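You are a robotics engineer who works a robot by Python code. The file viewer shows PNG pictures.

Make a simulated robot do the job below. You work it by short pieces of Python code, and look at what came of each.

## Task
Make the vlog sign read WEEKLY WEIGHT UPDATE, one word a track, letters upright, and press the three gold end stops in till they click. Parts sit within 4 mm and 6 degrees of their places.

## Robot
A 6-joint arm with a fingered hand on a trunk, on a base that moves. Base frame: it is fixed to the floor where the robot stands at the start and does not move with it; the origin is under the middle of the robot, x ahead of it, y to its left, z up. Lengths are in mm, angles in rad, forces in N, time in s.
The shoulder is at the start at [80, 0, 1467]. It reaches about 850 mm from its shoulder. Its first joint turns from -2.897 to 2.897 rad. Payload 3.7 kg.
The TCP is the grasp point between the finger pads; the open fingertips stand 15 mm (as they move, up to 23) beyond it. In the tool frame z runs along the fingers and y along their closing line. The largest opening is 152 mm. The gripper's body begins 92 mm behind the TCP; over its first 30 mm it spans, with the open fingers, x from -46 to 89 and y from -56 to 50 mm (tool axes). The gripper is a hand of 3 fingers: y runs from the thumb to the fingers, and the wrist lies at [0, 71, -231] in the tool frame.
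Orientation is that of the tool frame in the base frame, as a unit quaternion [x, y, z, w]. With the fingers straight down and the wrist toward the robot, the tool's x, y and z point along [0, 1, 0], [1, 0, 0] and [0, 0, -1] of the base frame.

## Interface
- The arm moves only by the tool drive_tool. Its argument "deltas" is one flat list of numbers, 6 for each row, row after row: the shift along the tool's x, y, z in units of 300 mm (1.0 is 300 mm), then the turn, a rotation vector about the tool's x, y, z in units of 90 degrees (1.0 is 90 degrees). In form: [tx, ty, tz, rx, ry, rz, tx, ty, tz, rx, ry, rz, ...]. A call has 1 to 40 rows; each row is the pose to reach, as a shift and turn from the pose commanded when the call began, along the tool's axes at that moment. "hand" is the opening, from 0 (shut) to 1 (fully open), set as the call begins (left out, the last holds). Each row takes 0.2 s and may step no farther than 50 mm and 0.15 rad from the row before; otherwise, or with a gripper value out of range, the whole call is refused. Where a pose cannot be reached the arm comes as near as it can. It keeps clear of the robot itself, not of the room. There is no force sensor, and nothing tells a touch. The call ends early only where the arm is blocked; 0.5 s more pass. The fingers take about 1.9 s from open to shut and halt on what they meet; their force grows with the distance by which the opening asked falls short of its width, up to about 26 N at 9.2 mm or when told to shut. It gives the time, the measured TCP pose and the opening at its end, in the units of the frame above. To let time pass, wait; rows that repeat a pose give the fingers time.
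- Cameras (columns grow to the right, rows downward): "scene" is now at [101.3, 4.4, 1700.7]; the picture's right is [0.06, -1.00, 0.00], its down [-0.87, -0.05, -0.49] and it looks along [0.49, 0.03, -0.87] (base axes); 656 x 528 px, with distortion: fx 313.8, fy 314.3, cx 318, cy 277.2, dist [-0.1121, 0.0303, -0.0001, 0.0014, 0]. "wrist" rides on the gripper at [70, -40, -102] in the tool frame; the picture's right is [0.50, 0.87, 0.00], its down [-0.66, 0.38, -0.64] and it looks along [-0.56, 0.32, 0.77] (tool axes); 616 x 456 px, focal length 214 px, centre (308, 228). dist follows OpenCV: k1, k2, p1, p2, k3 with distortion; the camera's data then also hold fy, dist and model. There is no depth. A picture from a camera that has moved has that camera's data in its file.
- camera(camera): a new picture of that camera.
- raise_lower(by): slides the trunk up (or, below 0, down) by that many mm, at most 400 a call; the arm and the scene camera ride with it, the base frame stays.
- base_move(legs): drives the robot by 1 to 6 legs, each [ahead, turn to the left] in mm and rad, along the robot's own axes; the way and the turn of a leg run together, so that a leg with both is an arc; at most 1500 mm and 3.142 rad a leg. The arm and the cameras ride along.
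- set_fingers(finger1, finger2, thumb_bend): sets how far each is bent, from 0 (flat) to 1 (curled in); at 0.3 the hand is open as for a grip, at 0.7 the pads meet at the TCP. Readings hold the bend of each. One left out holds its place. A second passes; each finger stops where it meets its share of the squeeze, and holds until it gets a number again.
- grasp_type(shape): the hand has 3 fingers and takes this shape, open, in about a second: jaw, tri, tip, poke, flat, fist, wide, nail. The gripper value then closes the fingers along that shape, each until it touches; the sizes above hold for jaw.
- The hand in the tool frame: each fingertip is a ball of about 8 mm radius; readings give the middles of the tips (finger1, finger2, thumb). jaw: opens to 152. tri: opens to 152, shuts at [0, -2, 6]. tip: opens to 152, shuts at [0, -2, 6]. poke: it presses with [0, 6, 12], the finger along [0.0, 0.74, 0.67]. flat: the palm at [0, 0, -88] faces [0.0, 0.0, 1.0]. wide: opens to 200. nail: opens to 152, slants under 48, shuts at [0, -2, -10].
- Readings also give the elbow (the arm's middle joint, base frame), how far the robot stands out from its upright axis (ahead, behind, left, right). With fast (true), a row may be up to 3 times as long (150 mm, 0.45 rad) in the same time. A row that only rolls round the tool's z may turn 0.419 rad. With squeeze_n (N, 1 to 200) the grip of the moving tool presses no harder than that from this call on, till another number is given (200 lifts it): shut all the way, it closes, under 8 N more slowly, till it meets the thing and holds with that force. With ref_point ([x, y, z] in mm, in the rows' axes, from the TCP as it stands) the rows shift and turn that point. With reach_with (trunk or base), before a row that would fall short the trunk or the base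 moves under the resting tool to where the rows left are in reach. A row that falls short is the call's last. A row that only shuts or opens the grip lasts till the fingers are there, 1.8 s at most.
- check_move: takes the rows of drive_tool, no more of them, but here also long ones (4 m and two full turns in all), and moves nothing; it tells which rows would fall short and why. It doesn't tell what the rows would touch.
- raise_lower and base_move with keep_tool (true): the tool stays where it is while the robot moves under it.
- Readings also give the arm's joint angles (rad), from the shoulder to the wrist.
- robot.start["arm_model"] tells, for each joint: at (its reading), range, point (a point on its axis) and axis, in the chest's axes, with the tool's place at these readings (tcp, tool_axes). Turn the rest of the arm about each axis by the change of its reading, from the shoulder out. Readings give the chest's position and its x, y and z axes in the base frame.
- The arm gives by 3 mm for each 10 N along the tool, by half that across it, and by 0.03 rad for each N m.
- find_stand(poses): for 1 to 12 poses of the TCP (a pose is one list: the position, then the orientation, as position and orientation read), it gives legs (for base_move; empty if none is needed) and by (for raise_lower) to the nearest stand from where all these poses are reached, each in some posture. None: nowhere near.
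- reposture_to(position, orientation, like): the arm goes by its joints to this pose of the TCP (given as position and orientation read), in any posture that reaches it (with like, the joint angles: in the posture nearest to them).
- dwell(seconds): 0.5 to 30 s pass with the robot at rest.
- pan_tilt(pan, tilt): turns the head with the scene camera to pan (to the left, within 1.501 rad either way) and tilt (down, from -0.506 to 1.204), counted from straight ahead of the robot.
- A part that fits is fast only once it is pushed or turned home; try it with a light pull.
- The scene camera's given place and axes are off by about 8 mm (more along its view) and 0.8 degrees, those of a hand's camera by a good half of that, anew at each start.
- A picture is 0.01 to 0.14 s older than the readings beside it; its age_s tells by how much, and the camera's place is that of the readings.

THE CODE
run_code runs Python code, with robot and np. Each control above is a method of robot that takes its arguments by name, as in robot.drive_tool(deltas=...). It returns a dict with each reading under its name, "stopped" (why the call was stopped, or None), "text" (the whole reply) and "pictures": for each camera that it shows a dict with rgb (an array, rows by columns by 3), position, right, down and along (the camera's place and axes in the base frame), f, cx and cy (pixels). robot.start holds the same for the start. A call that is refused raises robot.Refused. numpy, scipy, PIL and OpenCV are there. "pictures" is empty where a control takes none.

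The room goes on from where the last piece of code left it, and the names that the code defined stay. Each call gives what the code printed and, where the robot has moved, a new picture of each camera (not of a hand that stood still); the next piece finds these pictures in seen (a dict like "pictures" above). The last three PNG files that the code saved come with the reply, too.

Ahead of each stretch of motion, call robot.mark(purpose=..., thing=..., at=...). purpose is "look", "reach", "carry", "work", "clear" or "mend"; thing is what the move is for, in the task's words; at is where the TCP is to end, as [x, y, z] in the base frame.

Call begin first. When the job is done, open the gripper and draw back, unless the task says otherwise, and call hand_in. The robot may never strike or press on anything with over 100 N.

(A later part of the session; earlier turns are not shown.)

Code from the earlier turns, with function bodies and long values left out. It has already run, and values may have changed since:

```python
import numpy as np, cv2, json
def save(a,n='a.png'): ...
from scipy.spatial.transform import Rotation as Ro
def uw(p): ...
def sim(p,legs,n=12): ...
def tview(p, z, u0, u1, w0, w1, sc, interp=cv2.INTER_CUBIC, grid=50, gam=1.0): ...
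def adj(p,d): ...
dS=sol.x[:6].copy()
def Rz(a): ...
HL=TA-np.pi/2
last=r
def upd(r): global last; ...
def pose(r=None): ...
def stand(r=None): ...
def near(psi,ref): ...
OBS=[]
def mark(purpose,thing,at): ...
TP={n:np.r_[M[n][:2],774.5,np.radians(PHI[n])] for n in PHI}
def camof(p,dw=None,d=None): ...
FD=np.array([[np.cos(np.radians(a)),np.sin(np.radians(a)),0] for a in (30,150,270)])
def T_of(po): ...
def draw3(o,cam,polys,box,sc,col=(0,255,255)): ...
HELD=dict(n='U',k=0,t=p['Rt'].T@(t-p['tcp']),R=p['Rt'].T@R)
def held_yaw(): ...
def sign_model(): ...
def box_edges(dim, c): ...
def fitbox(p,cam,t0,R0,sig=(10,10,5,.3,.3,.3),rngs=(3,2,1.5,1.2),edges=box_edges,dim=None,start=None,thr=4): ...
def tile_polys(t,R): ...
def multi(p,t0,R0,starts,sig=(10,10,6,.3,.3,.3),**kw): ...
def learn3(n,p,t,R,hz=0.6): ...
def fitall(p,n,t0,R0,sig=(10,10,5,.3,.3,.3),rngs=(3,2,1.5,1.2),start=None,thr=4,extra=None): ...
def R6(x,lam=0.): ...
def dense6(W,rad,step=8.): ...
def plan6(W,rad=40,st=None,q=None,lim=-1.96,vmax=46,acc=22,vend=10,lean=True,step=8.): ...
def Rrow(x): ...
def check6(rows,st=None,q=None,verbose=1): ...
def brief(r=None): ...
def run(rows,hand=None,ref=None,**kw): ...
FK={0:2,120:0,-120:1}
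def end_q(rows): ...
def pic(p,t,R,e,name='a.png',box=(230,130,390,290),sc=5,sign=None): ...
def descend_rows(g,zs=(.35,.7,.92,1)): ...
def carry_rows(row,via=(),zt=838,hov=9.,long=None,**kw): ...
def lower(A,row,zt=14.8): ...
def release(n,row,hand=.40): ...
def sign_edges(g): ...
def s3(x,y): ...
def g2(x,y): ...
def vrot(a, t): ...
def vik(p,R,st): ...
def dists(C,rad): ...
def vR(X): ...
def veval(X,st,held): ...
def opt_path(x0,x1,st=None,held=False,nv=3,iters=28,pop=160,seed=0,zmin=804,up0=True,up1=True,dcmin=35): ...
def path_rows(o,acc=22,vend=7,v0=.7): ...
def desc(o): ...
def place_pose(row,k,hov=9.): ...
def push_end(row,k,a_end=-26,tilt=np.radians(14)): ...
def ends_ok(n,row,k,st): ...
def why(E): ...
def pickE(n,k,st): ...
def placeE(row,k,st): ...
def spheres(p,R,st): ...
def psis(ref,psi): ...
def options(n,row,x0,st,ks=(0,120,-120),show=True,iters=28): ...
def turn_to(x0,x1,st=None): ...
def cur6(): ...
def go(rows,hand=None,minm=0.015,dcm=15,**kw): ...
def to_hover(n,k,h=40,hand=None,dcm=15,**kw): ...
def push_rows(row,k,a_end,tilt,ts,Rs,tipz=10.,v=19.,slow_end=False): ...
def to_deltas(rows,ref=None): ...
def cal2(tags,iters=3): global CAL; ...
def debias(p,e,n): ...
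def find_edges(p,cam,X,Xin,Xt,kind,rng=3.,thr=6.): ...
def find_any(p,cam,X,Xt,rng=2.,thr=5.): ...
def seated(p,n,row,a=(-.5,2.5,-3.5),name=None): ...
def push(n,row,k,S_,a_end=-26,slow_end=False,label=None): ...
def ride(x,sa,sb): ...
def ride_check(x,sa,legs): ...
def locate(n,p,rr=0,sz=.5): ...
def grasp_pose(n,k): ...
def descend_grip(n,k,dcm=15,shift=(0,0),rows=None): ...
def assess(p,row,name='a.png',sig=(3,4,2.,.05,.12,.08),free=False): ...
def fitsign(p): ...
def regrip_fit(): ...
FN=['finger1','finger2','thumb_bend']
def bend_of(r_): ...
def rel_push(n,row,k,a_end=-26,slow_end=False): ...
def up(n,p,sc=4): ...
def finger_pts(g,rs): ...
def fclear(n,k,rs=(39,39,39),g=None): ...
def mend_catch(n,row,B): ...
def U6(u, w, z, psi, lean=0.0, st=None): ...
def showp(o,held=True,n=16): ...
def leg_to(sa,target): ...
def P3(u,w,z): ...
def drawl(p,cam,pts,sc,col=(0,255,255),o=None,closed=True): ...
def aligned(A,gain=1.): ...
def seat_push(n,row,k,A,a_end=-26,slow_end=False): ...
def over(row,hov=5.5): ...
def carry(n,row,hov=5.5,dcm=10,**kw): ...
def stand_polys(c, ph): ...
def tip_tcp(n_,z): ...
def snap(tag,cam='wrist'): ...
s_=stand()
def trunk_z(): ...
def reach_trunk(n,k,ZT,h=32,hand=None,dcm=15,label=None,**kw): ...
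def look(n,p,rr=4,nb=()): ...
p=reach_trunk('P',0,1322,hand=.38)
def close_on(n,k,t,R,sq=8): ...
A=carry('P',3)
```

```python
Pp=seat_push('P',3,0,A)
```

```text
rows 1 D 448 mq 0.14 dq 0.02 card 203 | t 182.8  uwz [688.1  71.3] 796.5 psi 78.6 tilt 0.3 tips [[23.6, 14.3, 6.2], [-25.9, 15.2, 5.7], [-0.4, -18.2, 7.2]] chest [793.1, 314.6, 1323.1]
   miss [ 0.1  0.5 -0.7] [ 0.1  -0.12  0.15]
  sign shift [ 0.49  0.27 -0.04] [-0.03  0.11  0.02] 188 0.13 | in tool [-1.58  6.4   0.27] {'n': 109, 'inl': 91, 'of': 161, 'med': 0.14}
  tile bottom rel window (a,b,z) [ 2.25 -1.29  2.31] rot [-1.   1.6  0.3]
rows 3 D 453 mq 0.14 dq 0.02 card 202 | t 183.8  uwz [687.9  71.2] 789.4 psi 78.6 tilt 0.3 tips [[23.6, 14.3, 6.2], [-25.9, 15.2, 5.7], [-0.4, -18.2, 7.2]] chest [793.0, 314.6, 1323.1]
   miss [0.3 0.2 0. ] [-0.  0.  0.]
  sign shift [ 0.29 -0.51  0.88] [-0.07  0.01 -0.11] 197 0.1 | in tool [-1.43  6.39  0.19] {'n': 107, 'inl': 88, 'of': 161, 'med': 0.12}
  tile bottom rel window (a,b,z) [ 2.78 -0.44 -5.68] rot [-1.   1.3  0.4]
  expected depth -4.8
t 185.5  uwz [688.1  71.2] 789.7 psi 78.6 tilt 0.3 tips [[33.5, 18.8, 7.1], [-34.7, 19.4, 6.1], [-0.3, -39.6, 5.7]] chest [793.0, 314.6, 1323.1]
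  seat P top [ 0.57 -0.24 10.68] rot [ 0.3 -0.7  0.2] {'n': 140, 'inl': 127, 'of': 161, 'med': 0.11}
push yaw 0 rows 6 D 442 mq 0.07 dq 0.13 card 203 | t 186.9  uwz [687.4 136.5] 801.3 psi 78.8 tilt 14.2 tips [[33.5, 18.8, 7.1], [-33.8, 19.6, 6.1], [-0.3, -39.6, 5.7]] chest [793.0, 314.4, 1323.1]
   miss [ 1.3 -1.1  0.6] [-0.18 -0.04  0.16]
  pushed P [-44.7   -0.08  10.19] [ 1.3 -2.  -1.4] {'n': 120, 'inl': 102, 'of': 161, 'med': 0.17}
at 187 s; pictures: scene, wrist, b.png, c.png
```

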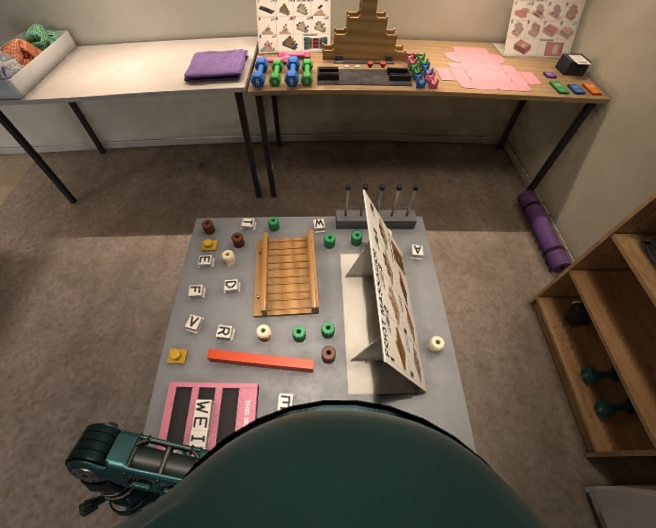

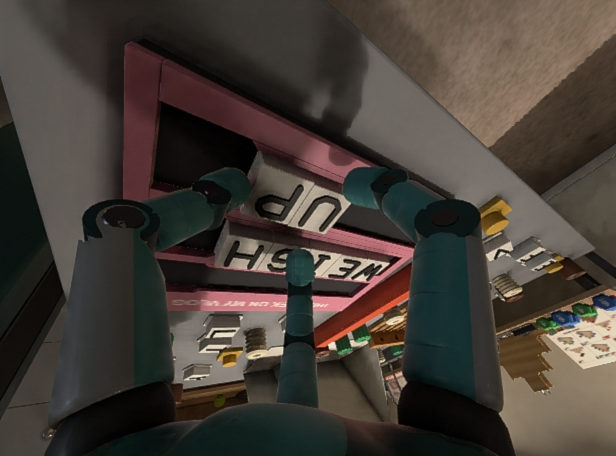

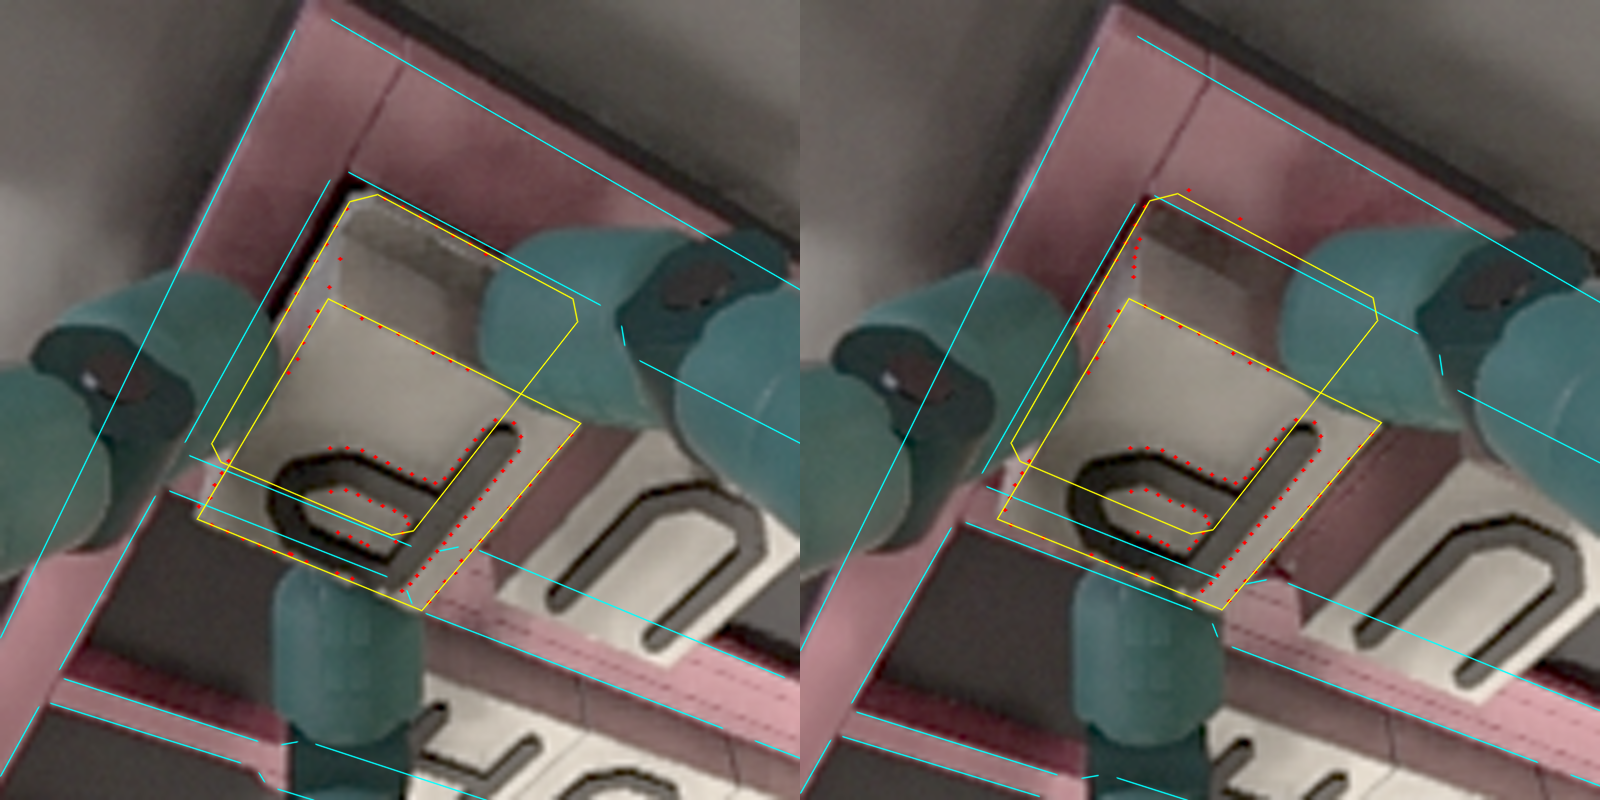

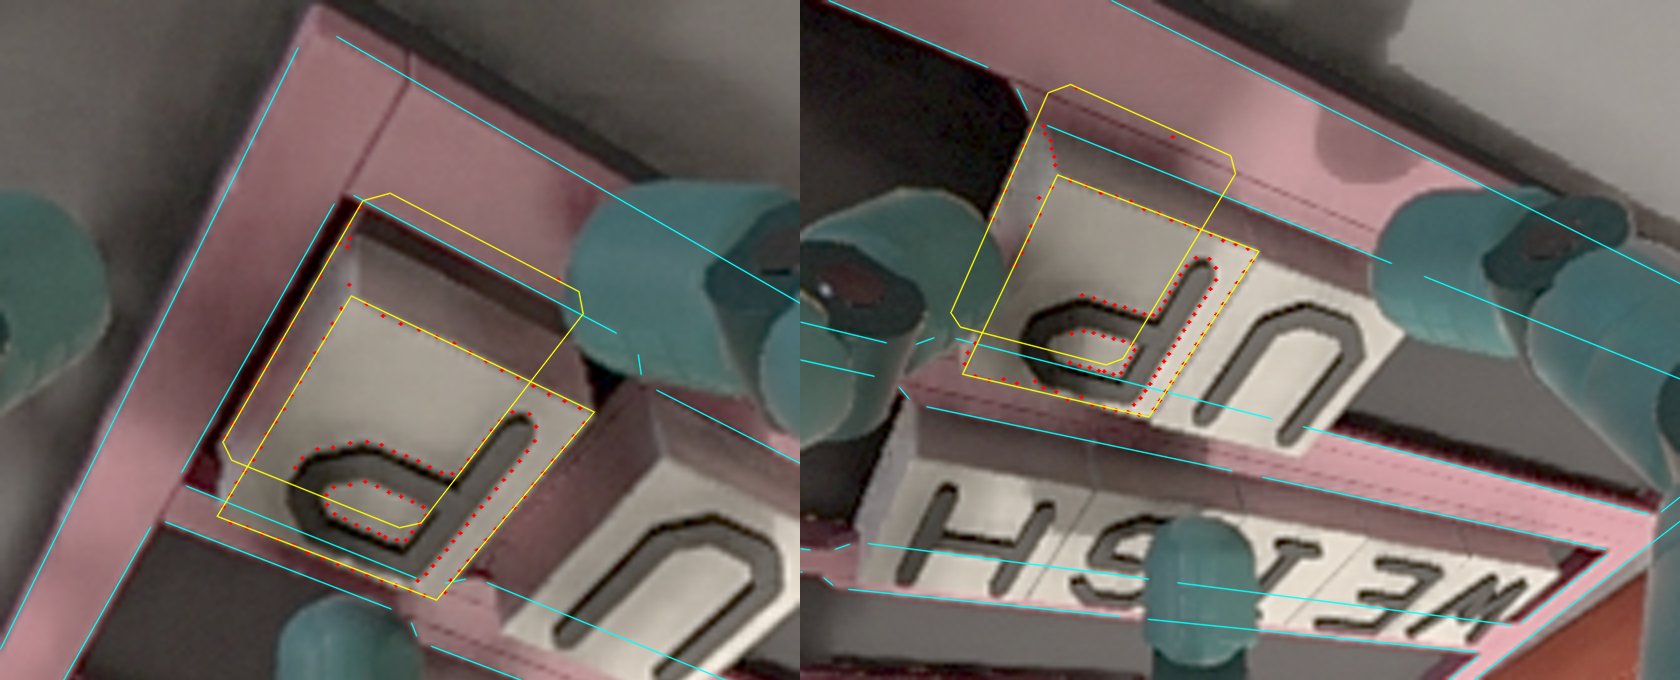

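```python
print(fclear('D',-120))
p=to_hover('D',-120,h=34);info=look('D',p,3)
```

```text
[(np.float64(25.4), 'frame'), (np.float64(63.4), 'R'), (np.float64(39.2), 'F')]
T 15 pen 2.7 card 49 col 119 mq 0.05 D 578 tilt 14
rows 18 D 578 mq 0.05 dq 0.16 card 49 | t 191.0  uwz [606.  588.2] 808.0 psi -35.5 tilt 0.3 tips [[33.5, 18.8, 7.1], [-33.8, 19.6, 6.1], [-0.3, -39.6, 5.7]] chest [793.2, 314.7, 1323.1]
   miss [-2.2  1.4  1. ] [ 0.31  0.16 -0.23]
   D uw [610.4 596.3] yaw 84.4 z 772.7 moved [1.3 0.6] -0.4 58 75 0.1
at 191 s; pictures: scene, wrist, a.png
```

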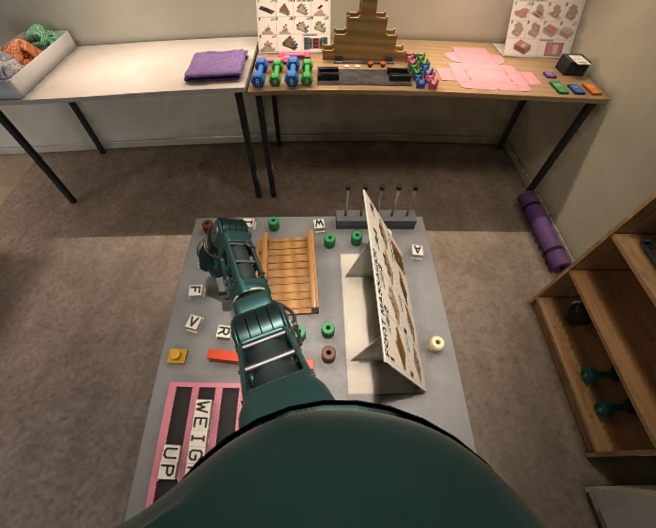

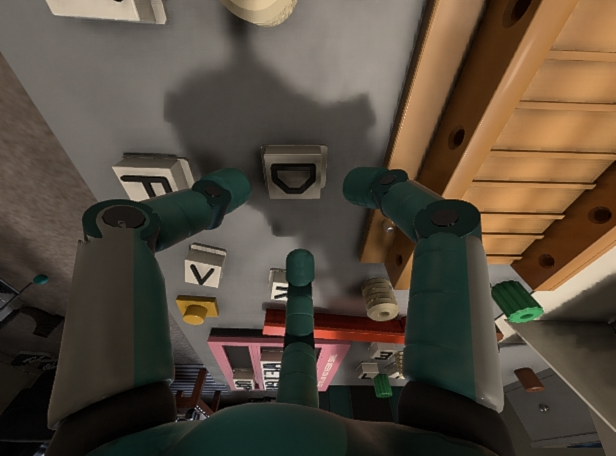

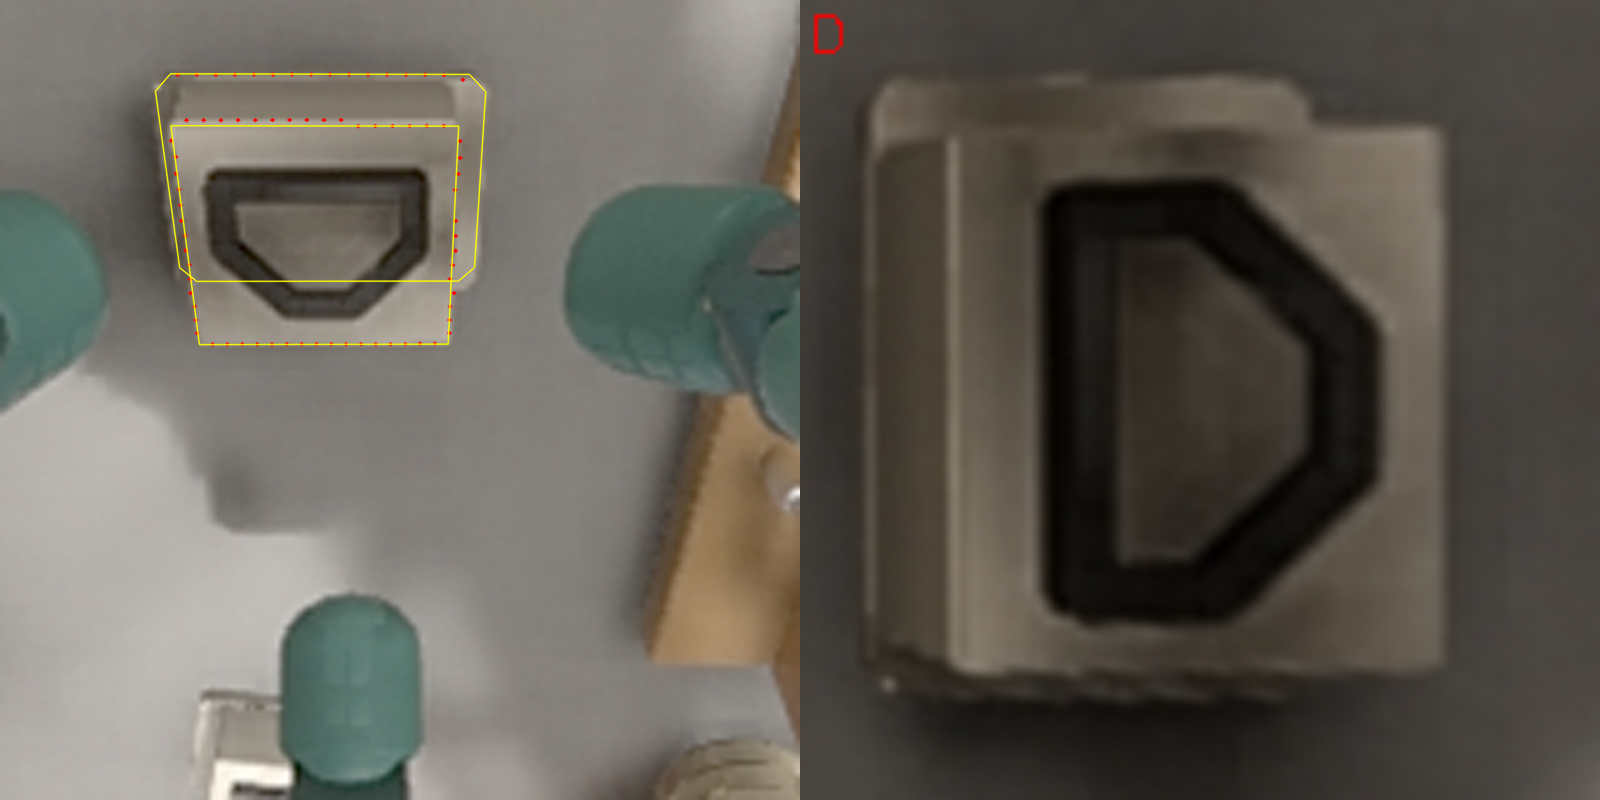

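```python
descend_grip('D',-120);print(HELD['ok'])
pa=[ob for ob in OBS if ob['tag']=='P_over'][0];pb=[ob for ob in OBS if ob['tag']=='H_high'][0];pc=[ob for ob in OBS if ob['tag']=='P_pushed'][0];pd=[ob for ob in OBS if ob['tag']=='D_hover'][0]
s_=stand();o=[]
for q_ in (pa,pb,pc,pd):
    im=None
    im=cv2.resize((255*(q_['rgb']/255.)**.5).astype(np.uint8),None,fx=1.5,fy=1.5,interpolation=cv2.INTER_CUBIC)
    for c,col in (([-94,105],(255,255,0)),([-94,-105],(0,255,255)),([-205,105],(255,0,0)),([-205,-105],(0,0,255))):
        xy_=Rz(s_[2])[:2,:2]@c+s_[:2];drawl(q_,camof(q_),np.array([np.r_[xy_,300],np.r_[xy_,1100]]),1.5,col,im,False)
    o.append(im)
save(np.vstack([np.hstack(o[:2]),np.hstack(o[2:])]),'b.png')
```

```text
rows 4 D 596 mq 0.78 dq 0.08 card 38 | t 192.1  uwz [610. 589.] 771.4 psi -35.4 tilt 0.5 tips [[33.5, 18.8, 7.1], [-33.8, 19.6, 6.1], [-0.3, -39.6, 5.7]] chest [793.1, 314.4, 1323.1]
   miss [ 0.2 -0.7 -1.6] [-0.36 -0.31  0.25]
   D uw [610.3 597.8] yaw 84.6 z 772.9 moved [-0.4 -1.4] 0.2 60 69 0.11
   in hand: ahead 8.8 side -0.5 z -1.4 letter 54
t 193.2  uwz [609.9 589. ] 771.5 psi -35.4 tilt 0.5 tips [[24.4, 14.0, 6.9], [-15.0, 9.1, 2.9], [-0.1, -29.2, 6.8]] chest [793.0, 314.4, 1323.1]
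t 194.2  uwz [609.9 589. ] 771.9 psi -35.4 tilt 0.5 tips [[26.7, 15.5, 7.0], [-13.7, 7.5, 4.6], [0.5, -28.2, 6.3]] chest [793.0, 314.7, 1323.1]
held [ 5.69 -2.16  1.2 ] ahead 6.0 moved [ 2.8  0.6 -2.1] [-0.8 -2.6  0.7] {'n': 109, 'inl': 71, 'of': 130, 'med': 0.3} r [30.9 15.6 28.2] rc 14.2
True
at 194 s; pictures: scene, wrist, a.png, b.png
```

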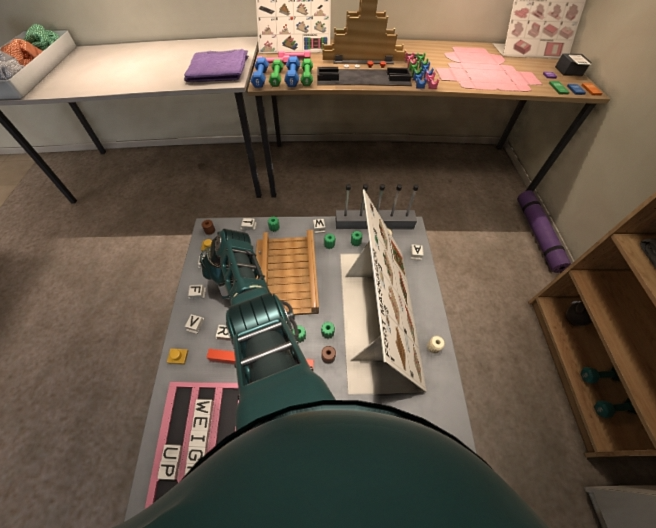

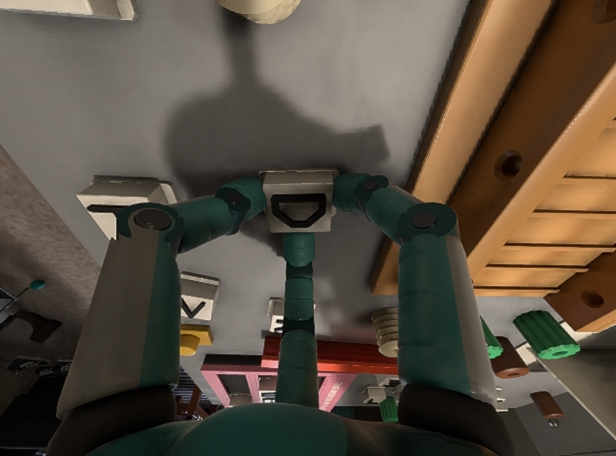

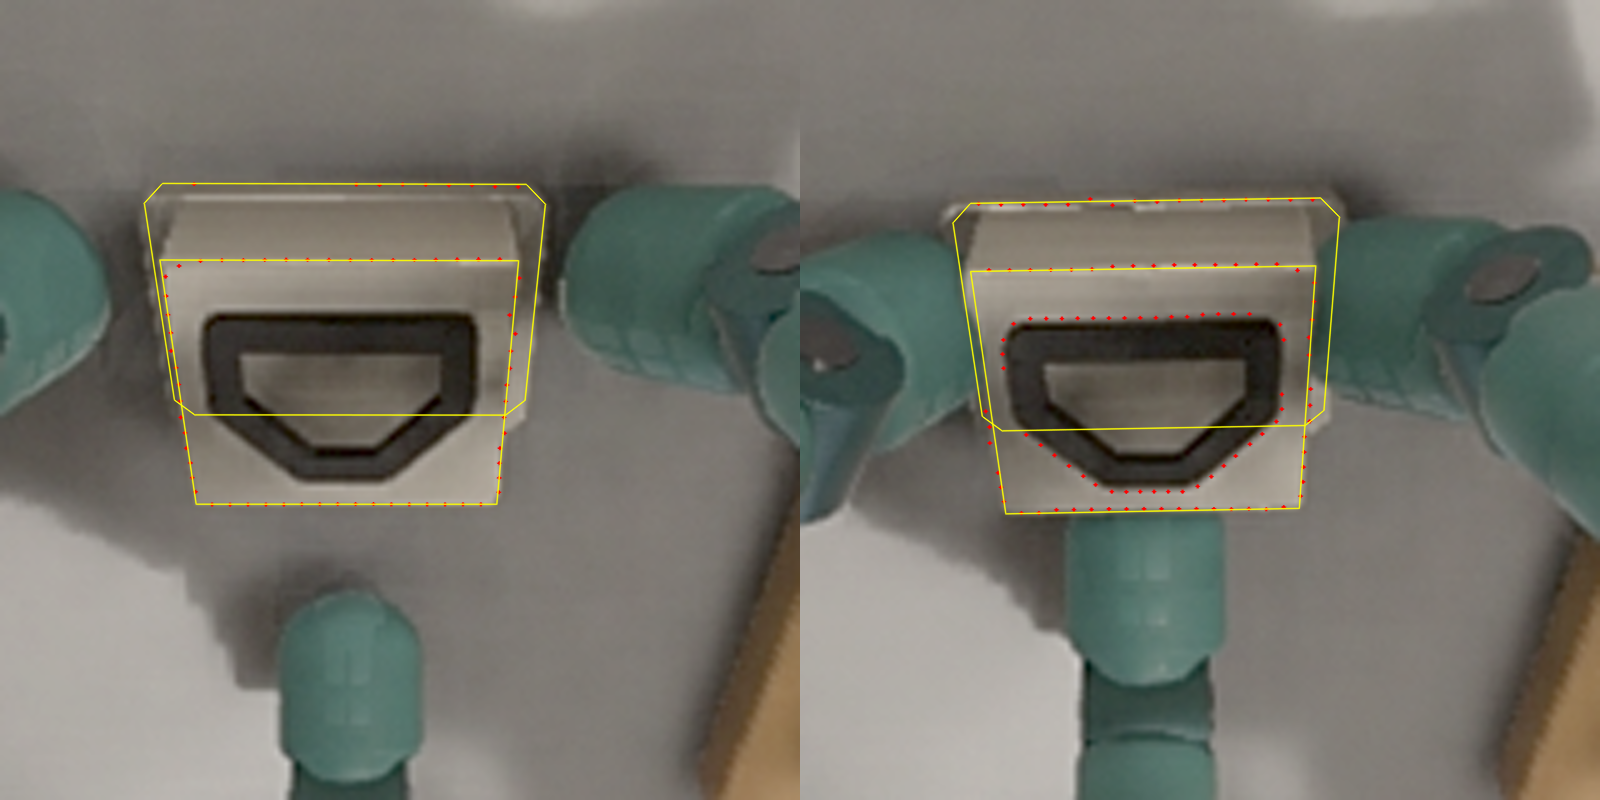

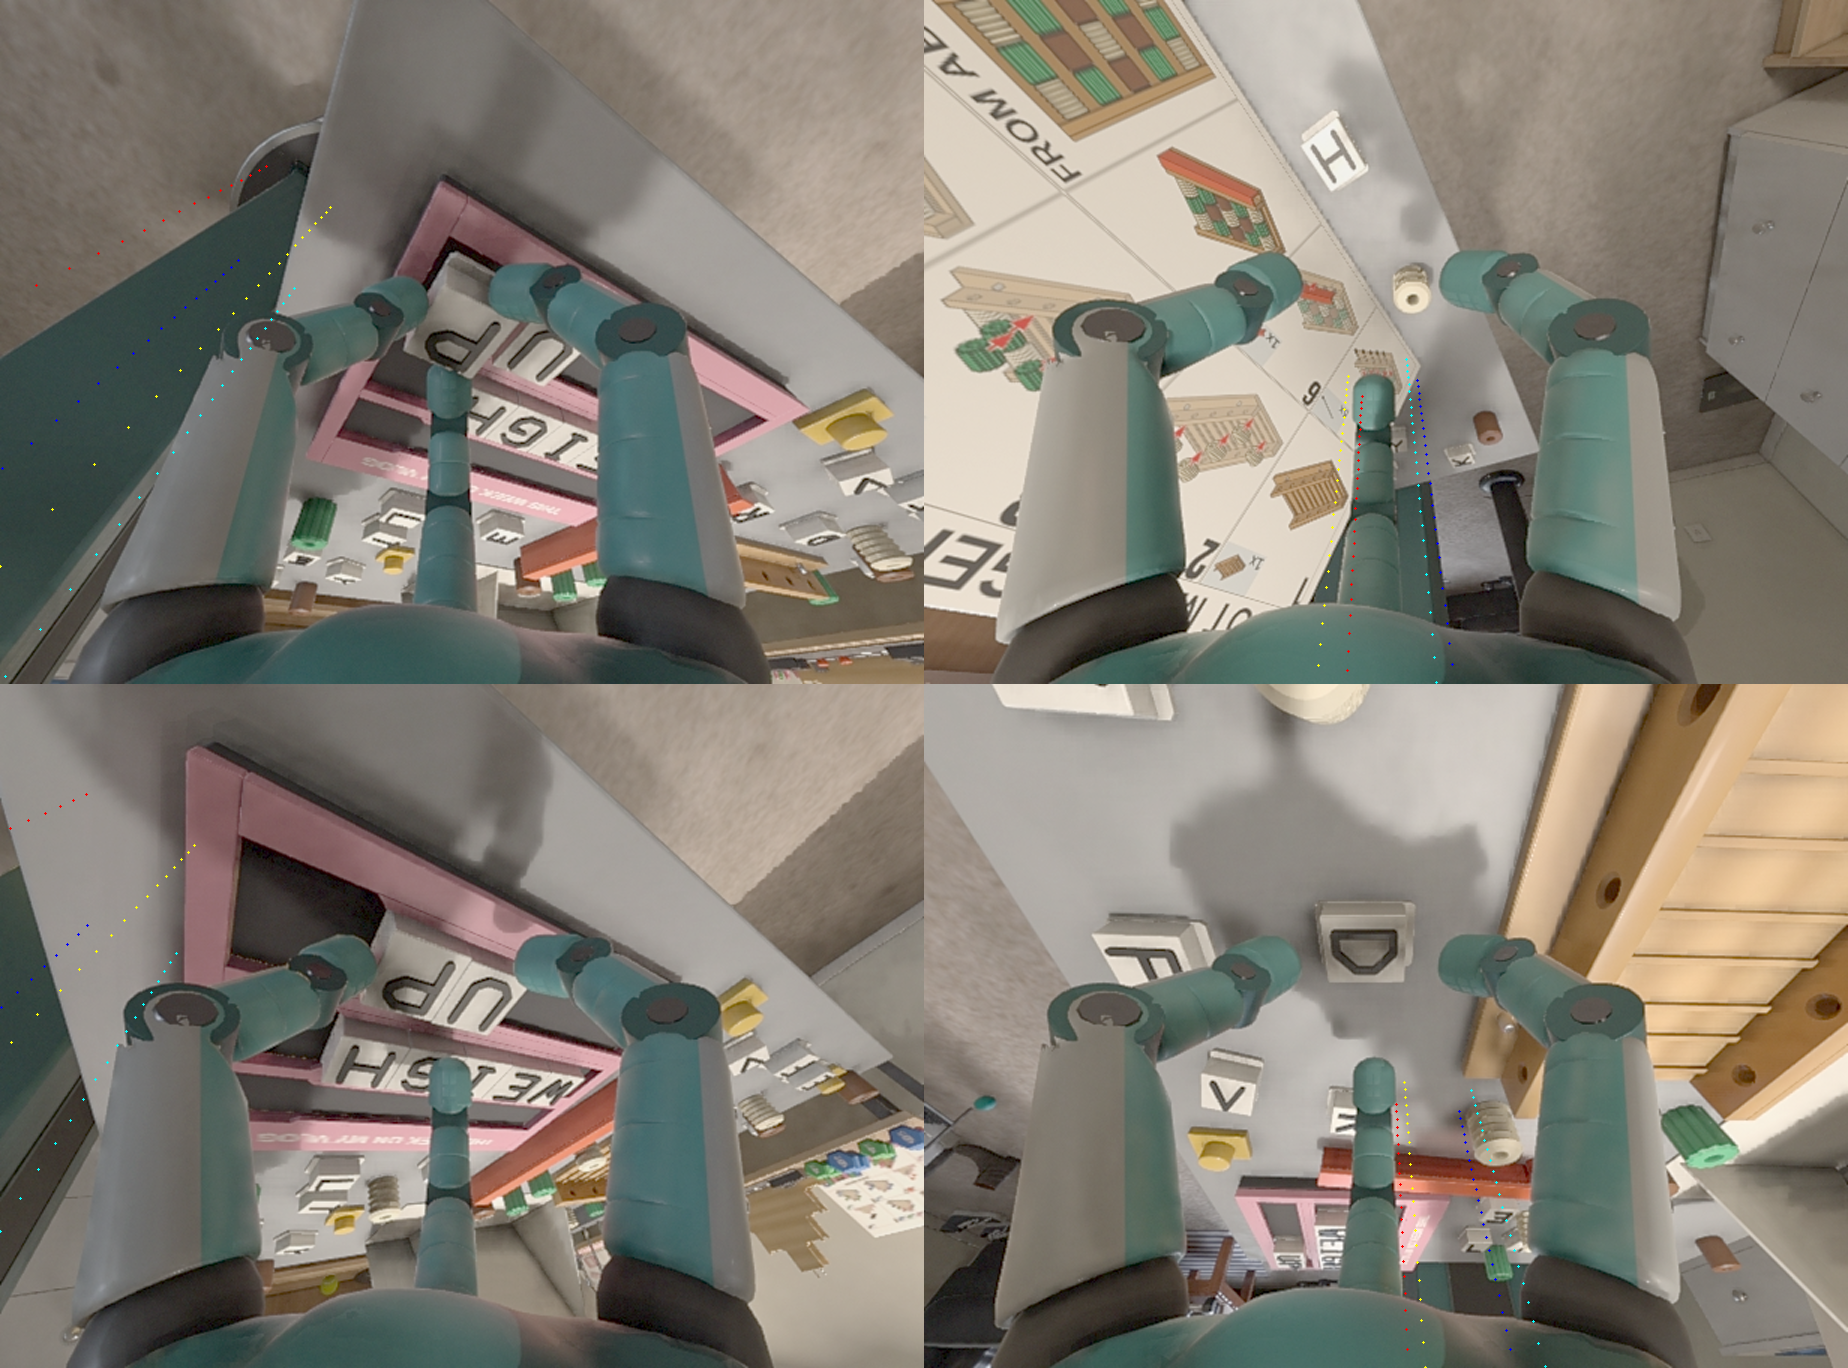

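```python
S=snap('sc','scene');cs=adj(S,dS)
im=tview(cs,0,-1300,1900,-100,2400,.3,grid=200,gam=.7)
for a,b in (((0,0),(780,0)),((780,0),(780,882)),((780,882),(0,882)),((0,882),(0,0))): cv2.line(im,(int((2400-a[1])*.3),int((a[0]+1300)*.3)),(int((2400-b[1])*.3),int((b[0]+1300)*.3)),(255,0,0),1)
save(cv2.resize(im,None,fx=1.4,fy=1.4),'b.png')
p=OBS[-1];t0,R0=T_of(TP['D']);out=[]
for da in (0,1.4,2.8):
    t2,R2,info,e=fitall(p,'D',t0,R0,sig=(4,4,.5,.02,.02,.1),rngs=(2,1.5,1.2),start=(t0+R0@[da,0,0],R0));out.append((info['inl'],t2,R2,e));print(np.round(p['Rt'].T@(t2-p['tcp']),2),np.round(np.degrees(Ro.from_matrix(R0.T@R2).as_rotvec()),1),info)
_,t2,R2,e=max(out,key=lambda o:o[0]);pic(p,t2,R2,e,'a.png')
```

```text
[ 6.72 -2.92 -0.53] [-0.  -0.9  1.4] {'n': 99, 'inl': 76, 'of': 130, 'med': 0.17}
[ 6.59 -2.88 -0.42] [ 0.3 -0.7  1.2] {'n': 104, 'inl': 77, 'of': 130, 'med': 0.18}
[ 6.58 -2.88 -0.4 ] [ 0.3 -0.7  1.2] {'n': 105, 'inl': 76, 'of': 130, 'med': 0.17}
at 194 s; pictures: b.png, a.png
```

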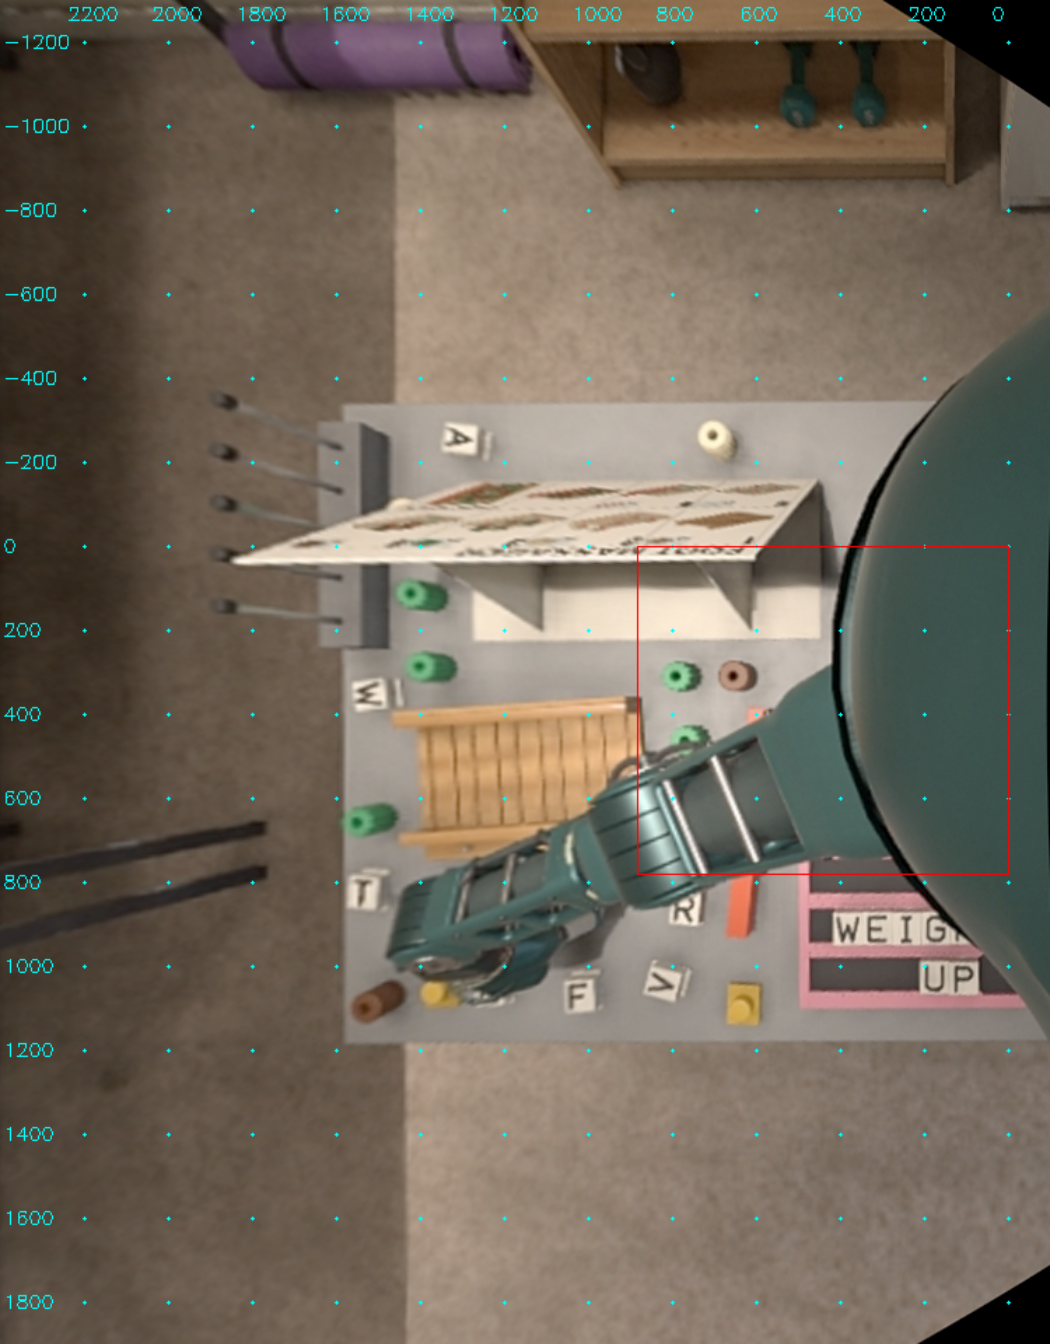

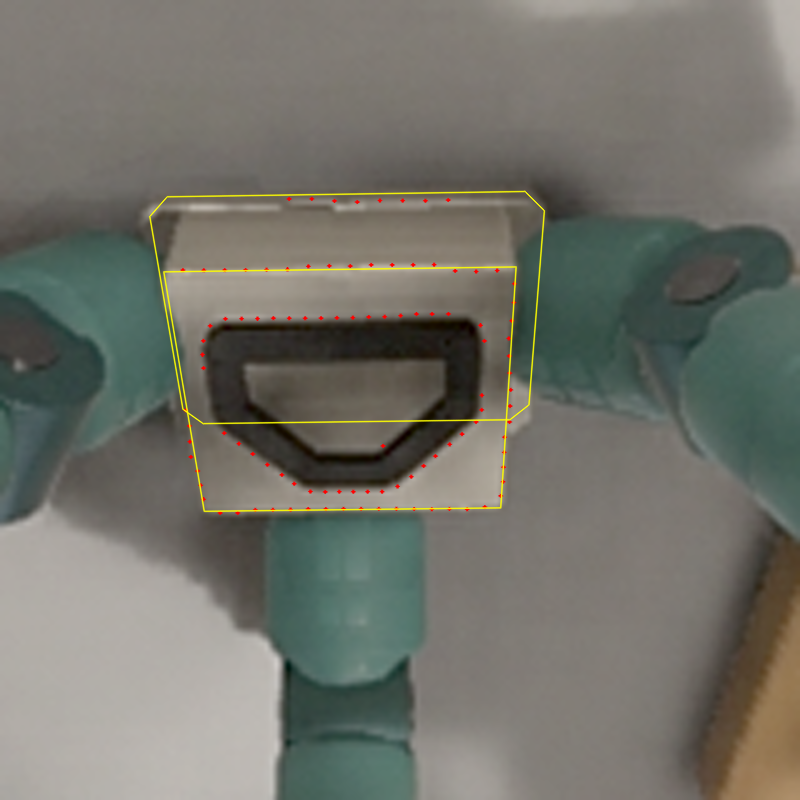

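```python
HELD.update(t=p['Rt'].T@(t2-p['tcp']),R=p['Rt'].T@R2)
sa_=stand();lg=[-370.,0.];sb_=[*sim(sa_[:3],[lg],20)[-1],sa_[3]]
xe=np.r_[over(3),0,0];xe[2]=832;xs=ride(xe,sb_,sa_);x0=cur6();xs[3]=near(xs[3],x0[3]);print(np.round(uw(xs)),np.degrees(xs[3]),np.round(veval(np.array([xs]),sa_,True)['q'],2))
o=opt_path(x0,xs,held=True,up1=False);print(desc(o));assert o['pen']<5
ride_check(xs,sa_,[lg])
mark("carry","letter D",over(3)-[0,0,11,0]);go(path_rows(o))
save(regrip_fit(),'a.png')
```

```text
[649. 440.] -41.71849282335363 [[-0.75  0.29  1.63  0.25 -1.27  2.77]]
T 5 pen 0.0 card 37 col 157 mq 0.24 D 596 tilt 0
ride: obstacle/leg/column clearance [122.  43. 105.] end base [ 400. -354.] -0.102 hand [687.  72.]
rows 7 D 590 mq 0.24 dq 0.25 card 42 | t 195.9  uwz [648.9 440.1] 833.2 psi -42.0 tilt 0.2 tips [[26.7, 15.5, 7.0], [-13.7, 7.5, 4.6], [0.5, -28.2, 6.3]] chest [792.9, 314.6, 1323.1]
   miss [ 0.  -0.2  1.2] [-0.15  0.06 -0.28]
held [ 7.27 -2.66 -0.9 ] [-1.6  1.3  0.3] {'n': 100, 'inl': 83, 'of': 130, 'med': 0.21}
at 196 s; pictures: scene, wrist, a.png
```

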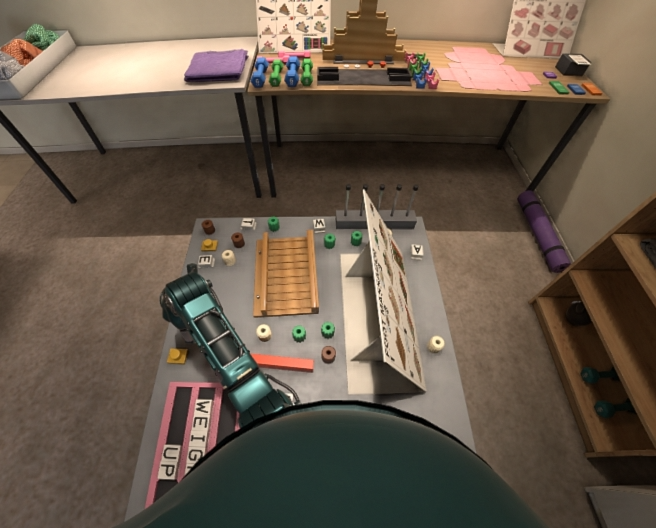

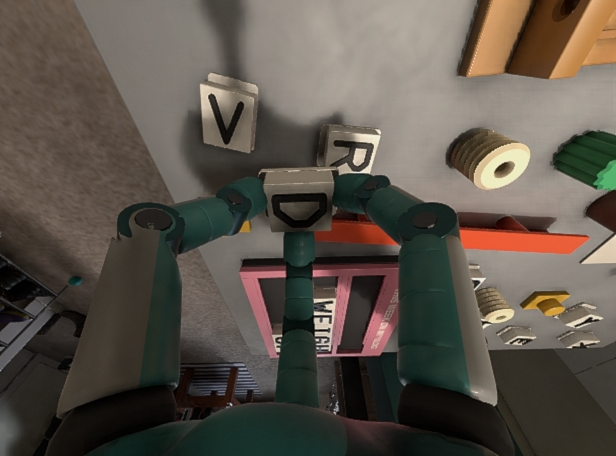

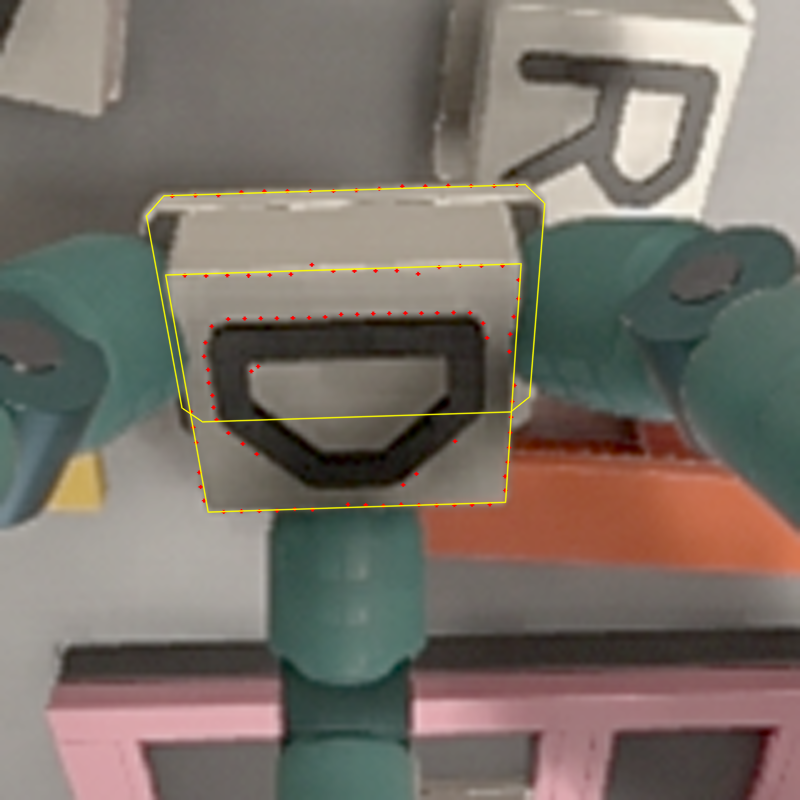

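```python
upd(robot.base_move(legs=[lg]));brief();print(last['stopped'],np.round(uw(stand())),stand()[2]-HL)
p=snap('D_high');A=assess(p,3,name='b.png')
```

```text
t 198.4  uwz [687.2  73.3] 830.7 psi -41.8 tilt 0.2 tips [[26.7, 15.5, 7.0], [-13.7, 7.5, 4.6], [0.5, -28.2, 6.3]] chest [896.3, 665.4, 1325.0]
None [ 398. -349.] -0.1009998269608281
  sign shift [ 1.32 -0.36 -0.44] [-0.07  0.    0.08] 164 0.12 | in tool [ 7.45 -2.76 -1.06] {'n': 110, 'inl': 92, 'of': 130, 'med': 0.13}
  tile bottom rel window (a,b,z) [-1.35  0.45 38.19] rot [ 0.1 -0.5  0.7]
at 198 s; pictures: scene, wrist, b.png
```

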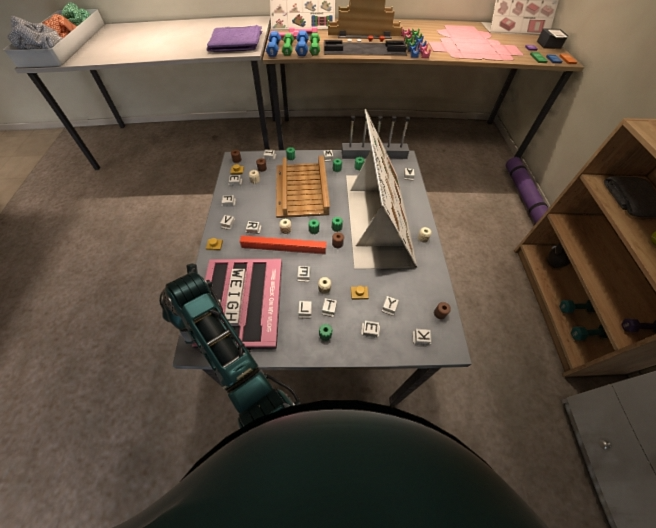

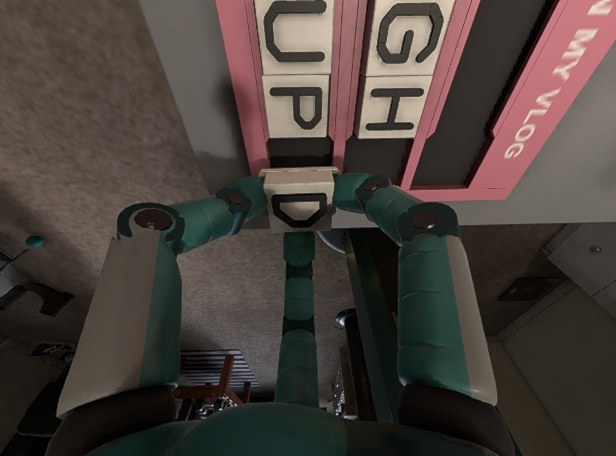

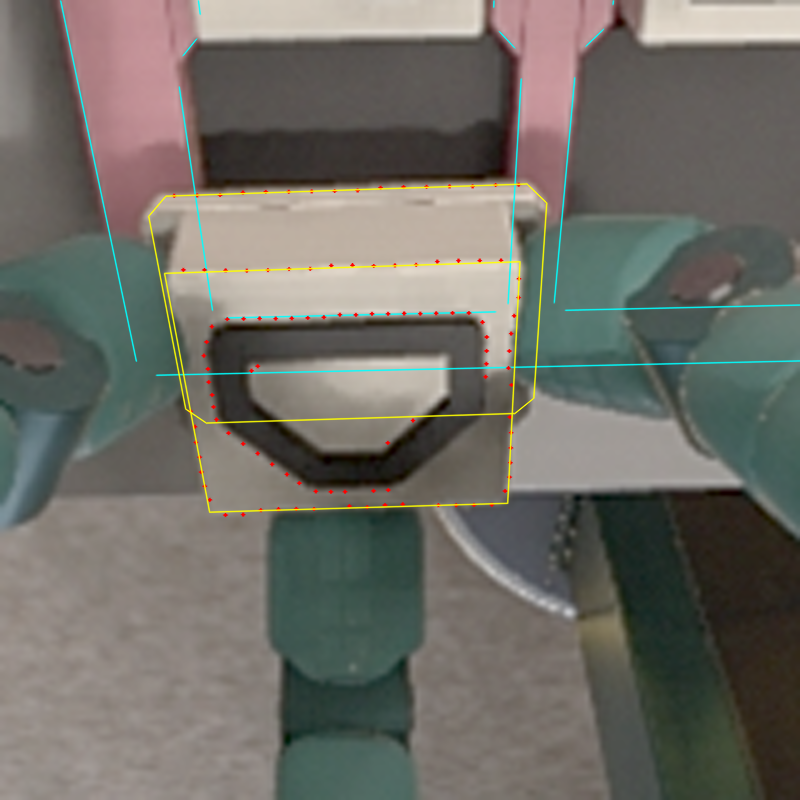

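```python
def down_to(n,row,A,h=3.6):
    HELD.update(t=A['tt'],R=A['Rt']);p0,R0=pose();p1,rv=aligned(A,1.);dz=A['off'][2]-h
    go(np.array([np.r_[p0[:2]+(p1[:2]-p0[:2])*f,p1[2]-dz*s,rv] for f,s in ((.6,.3),(1,.7),(1,.92),(1,1))]))
    return assess(snap(n+'_over'),row,name=None)
A=down_to('D',3,A);Pp=seat_push('D',3,-120,A)
```

```text
rows 4 D 487 mq 0.23 dq 0.05 card 381 | t 199.6  uwz [688.3  69.9] 797.2 psi -41.8 tilt 0.1 tips [[26.7, 15.5, 7.0], [-13.7, 7.5, 4.6], [0.5, -28.2, 6.3]] chest [898.4, 667.8, 1323.0]
   miss [ 0.8 -0.1  1.1] [-0.05  0.1   0.  ]
  sign shift [ 0.48 -0.68  0.57] [0.02 0.02 0.07] 122 0.12 | in tool [ 7.34 -2.71 -0.86] {'n': 112, 'inl': 104, 'of': 130, 'med': 0.14}
  tile bottom rel window (a,b,z) [ 2.94 -0.66  3.58] rot [-0.7 -0.3  0.3]
rows 1 D 487 mq 0.26 dq 0.01 card 380 | t 200.1  uwz [687.6  70.3] 796.0 psi -41.9 tilt 0.0 tips [[26.7, 15.5, 7.0], [-13.7, 7.5, 4.6], [0.5, -28.2, 6.3]] chest [898.4, 667.8, 1323.0]
   miss [-0.1  0.5 -0.4] [-0.1  -0.05 -0.1 ]
  sign shift [ 1.06 -0.88 -0.64] [-0.    0.1  -0.02] 119 0.11 | in tool [ 7.34 -2.68 -0.84] {'n': 110, 'inl': 102, 'of': 130, 'med': 0.15}
  tile bottom rel window (a,b,z) [2.09 0.29 3.57] rot [-0.8 -0.3  0.3]
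rows 3 D 492 mq 0.26 dq 0.01 card 379 | t 201.0  uwz [688.5  69.5] 789.7 psi -41.8 tilt 0.0 tips [[26.7, 15.5, 7.0], [-13.7, 7.5, 4.6], [0.5, -28.2, 6.3]] chest [898.4, 667.9, 1323.0]
   miss [0.8 0.7 0.9] [ 0.  -0.   0.1]
  sign shift [ 1.26 -1.52  0.33] [0.01 0.05 0.04] 116 0.12 | in tool [ 7.4  -2.72 -0.96] {'n': 109, 'inl': 97, 'of': 130, 'med': 0.15}
  tile bottom rel window (a,b,z) [ 2.5   0.08 -3.57] rot [-0.7 -0.1  0.4]
  expected depth -3.7
t 202.4  uwz [688.5  69.3] 789.4 psi -41.8 tilt 0.0 tips [[33.6, 20.3, 6.7], [-33.1, 19.3, 5.9], [0.0, -38.9, 4.8]] chest [898.4, 667.9, 1323.0]
  seat D top [ 0.16 -0.14 11.34] rot [0.2 0.2 0.1] {'n': 130, 'inl': 128, 'of': 130, 'med': 0.13}
push yaw 0 rows 6 D 499 mq 0.25 dq 0.10 card 355 | t 204.1  uwz [685.2 135.2] 800.7 psi -41.1 tilt 13.9 tips [[32.5, 19.1, 5.5], [-33.1, 19.3, 5.9], [0.0, -38.9, 4.8]] chest [898.4, 668.0, 1323.0]
   miss [-1.7 -1.4  0.9] [ 0.15  0.29 -0.02]
  pushed D [-42.48  -0.53  10.67] [0.2 1.  0. ] {'n': 107, 'inl': 89, 'of': 130, 'med': 0.18}
at 204 s; pictures: scene, wrist, b.png, c.png
```

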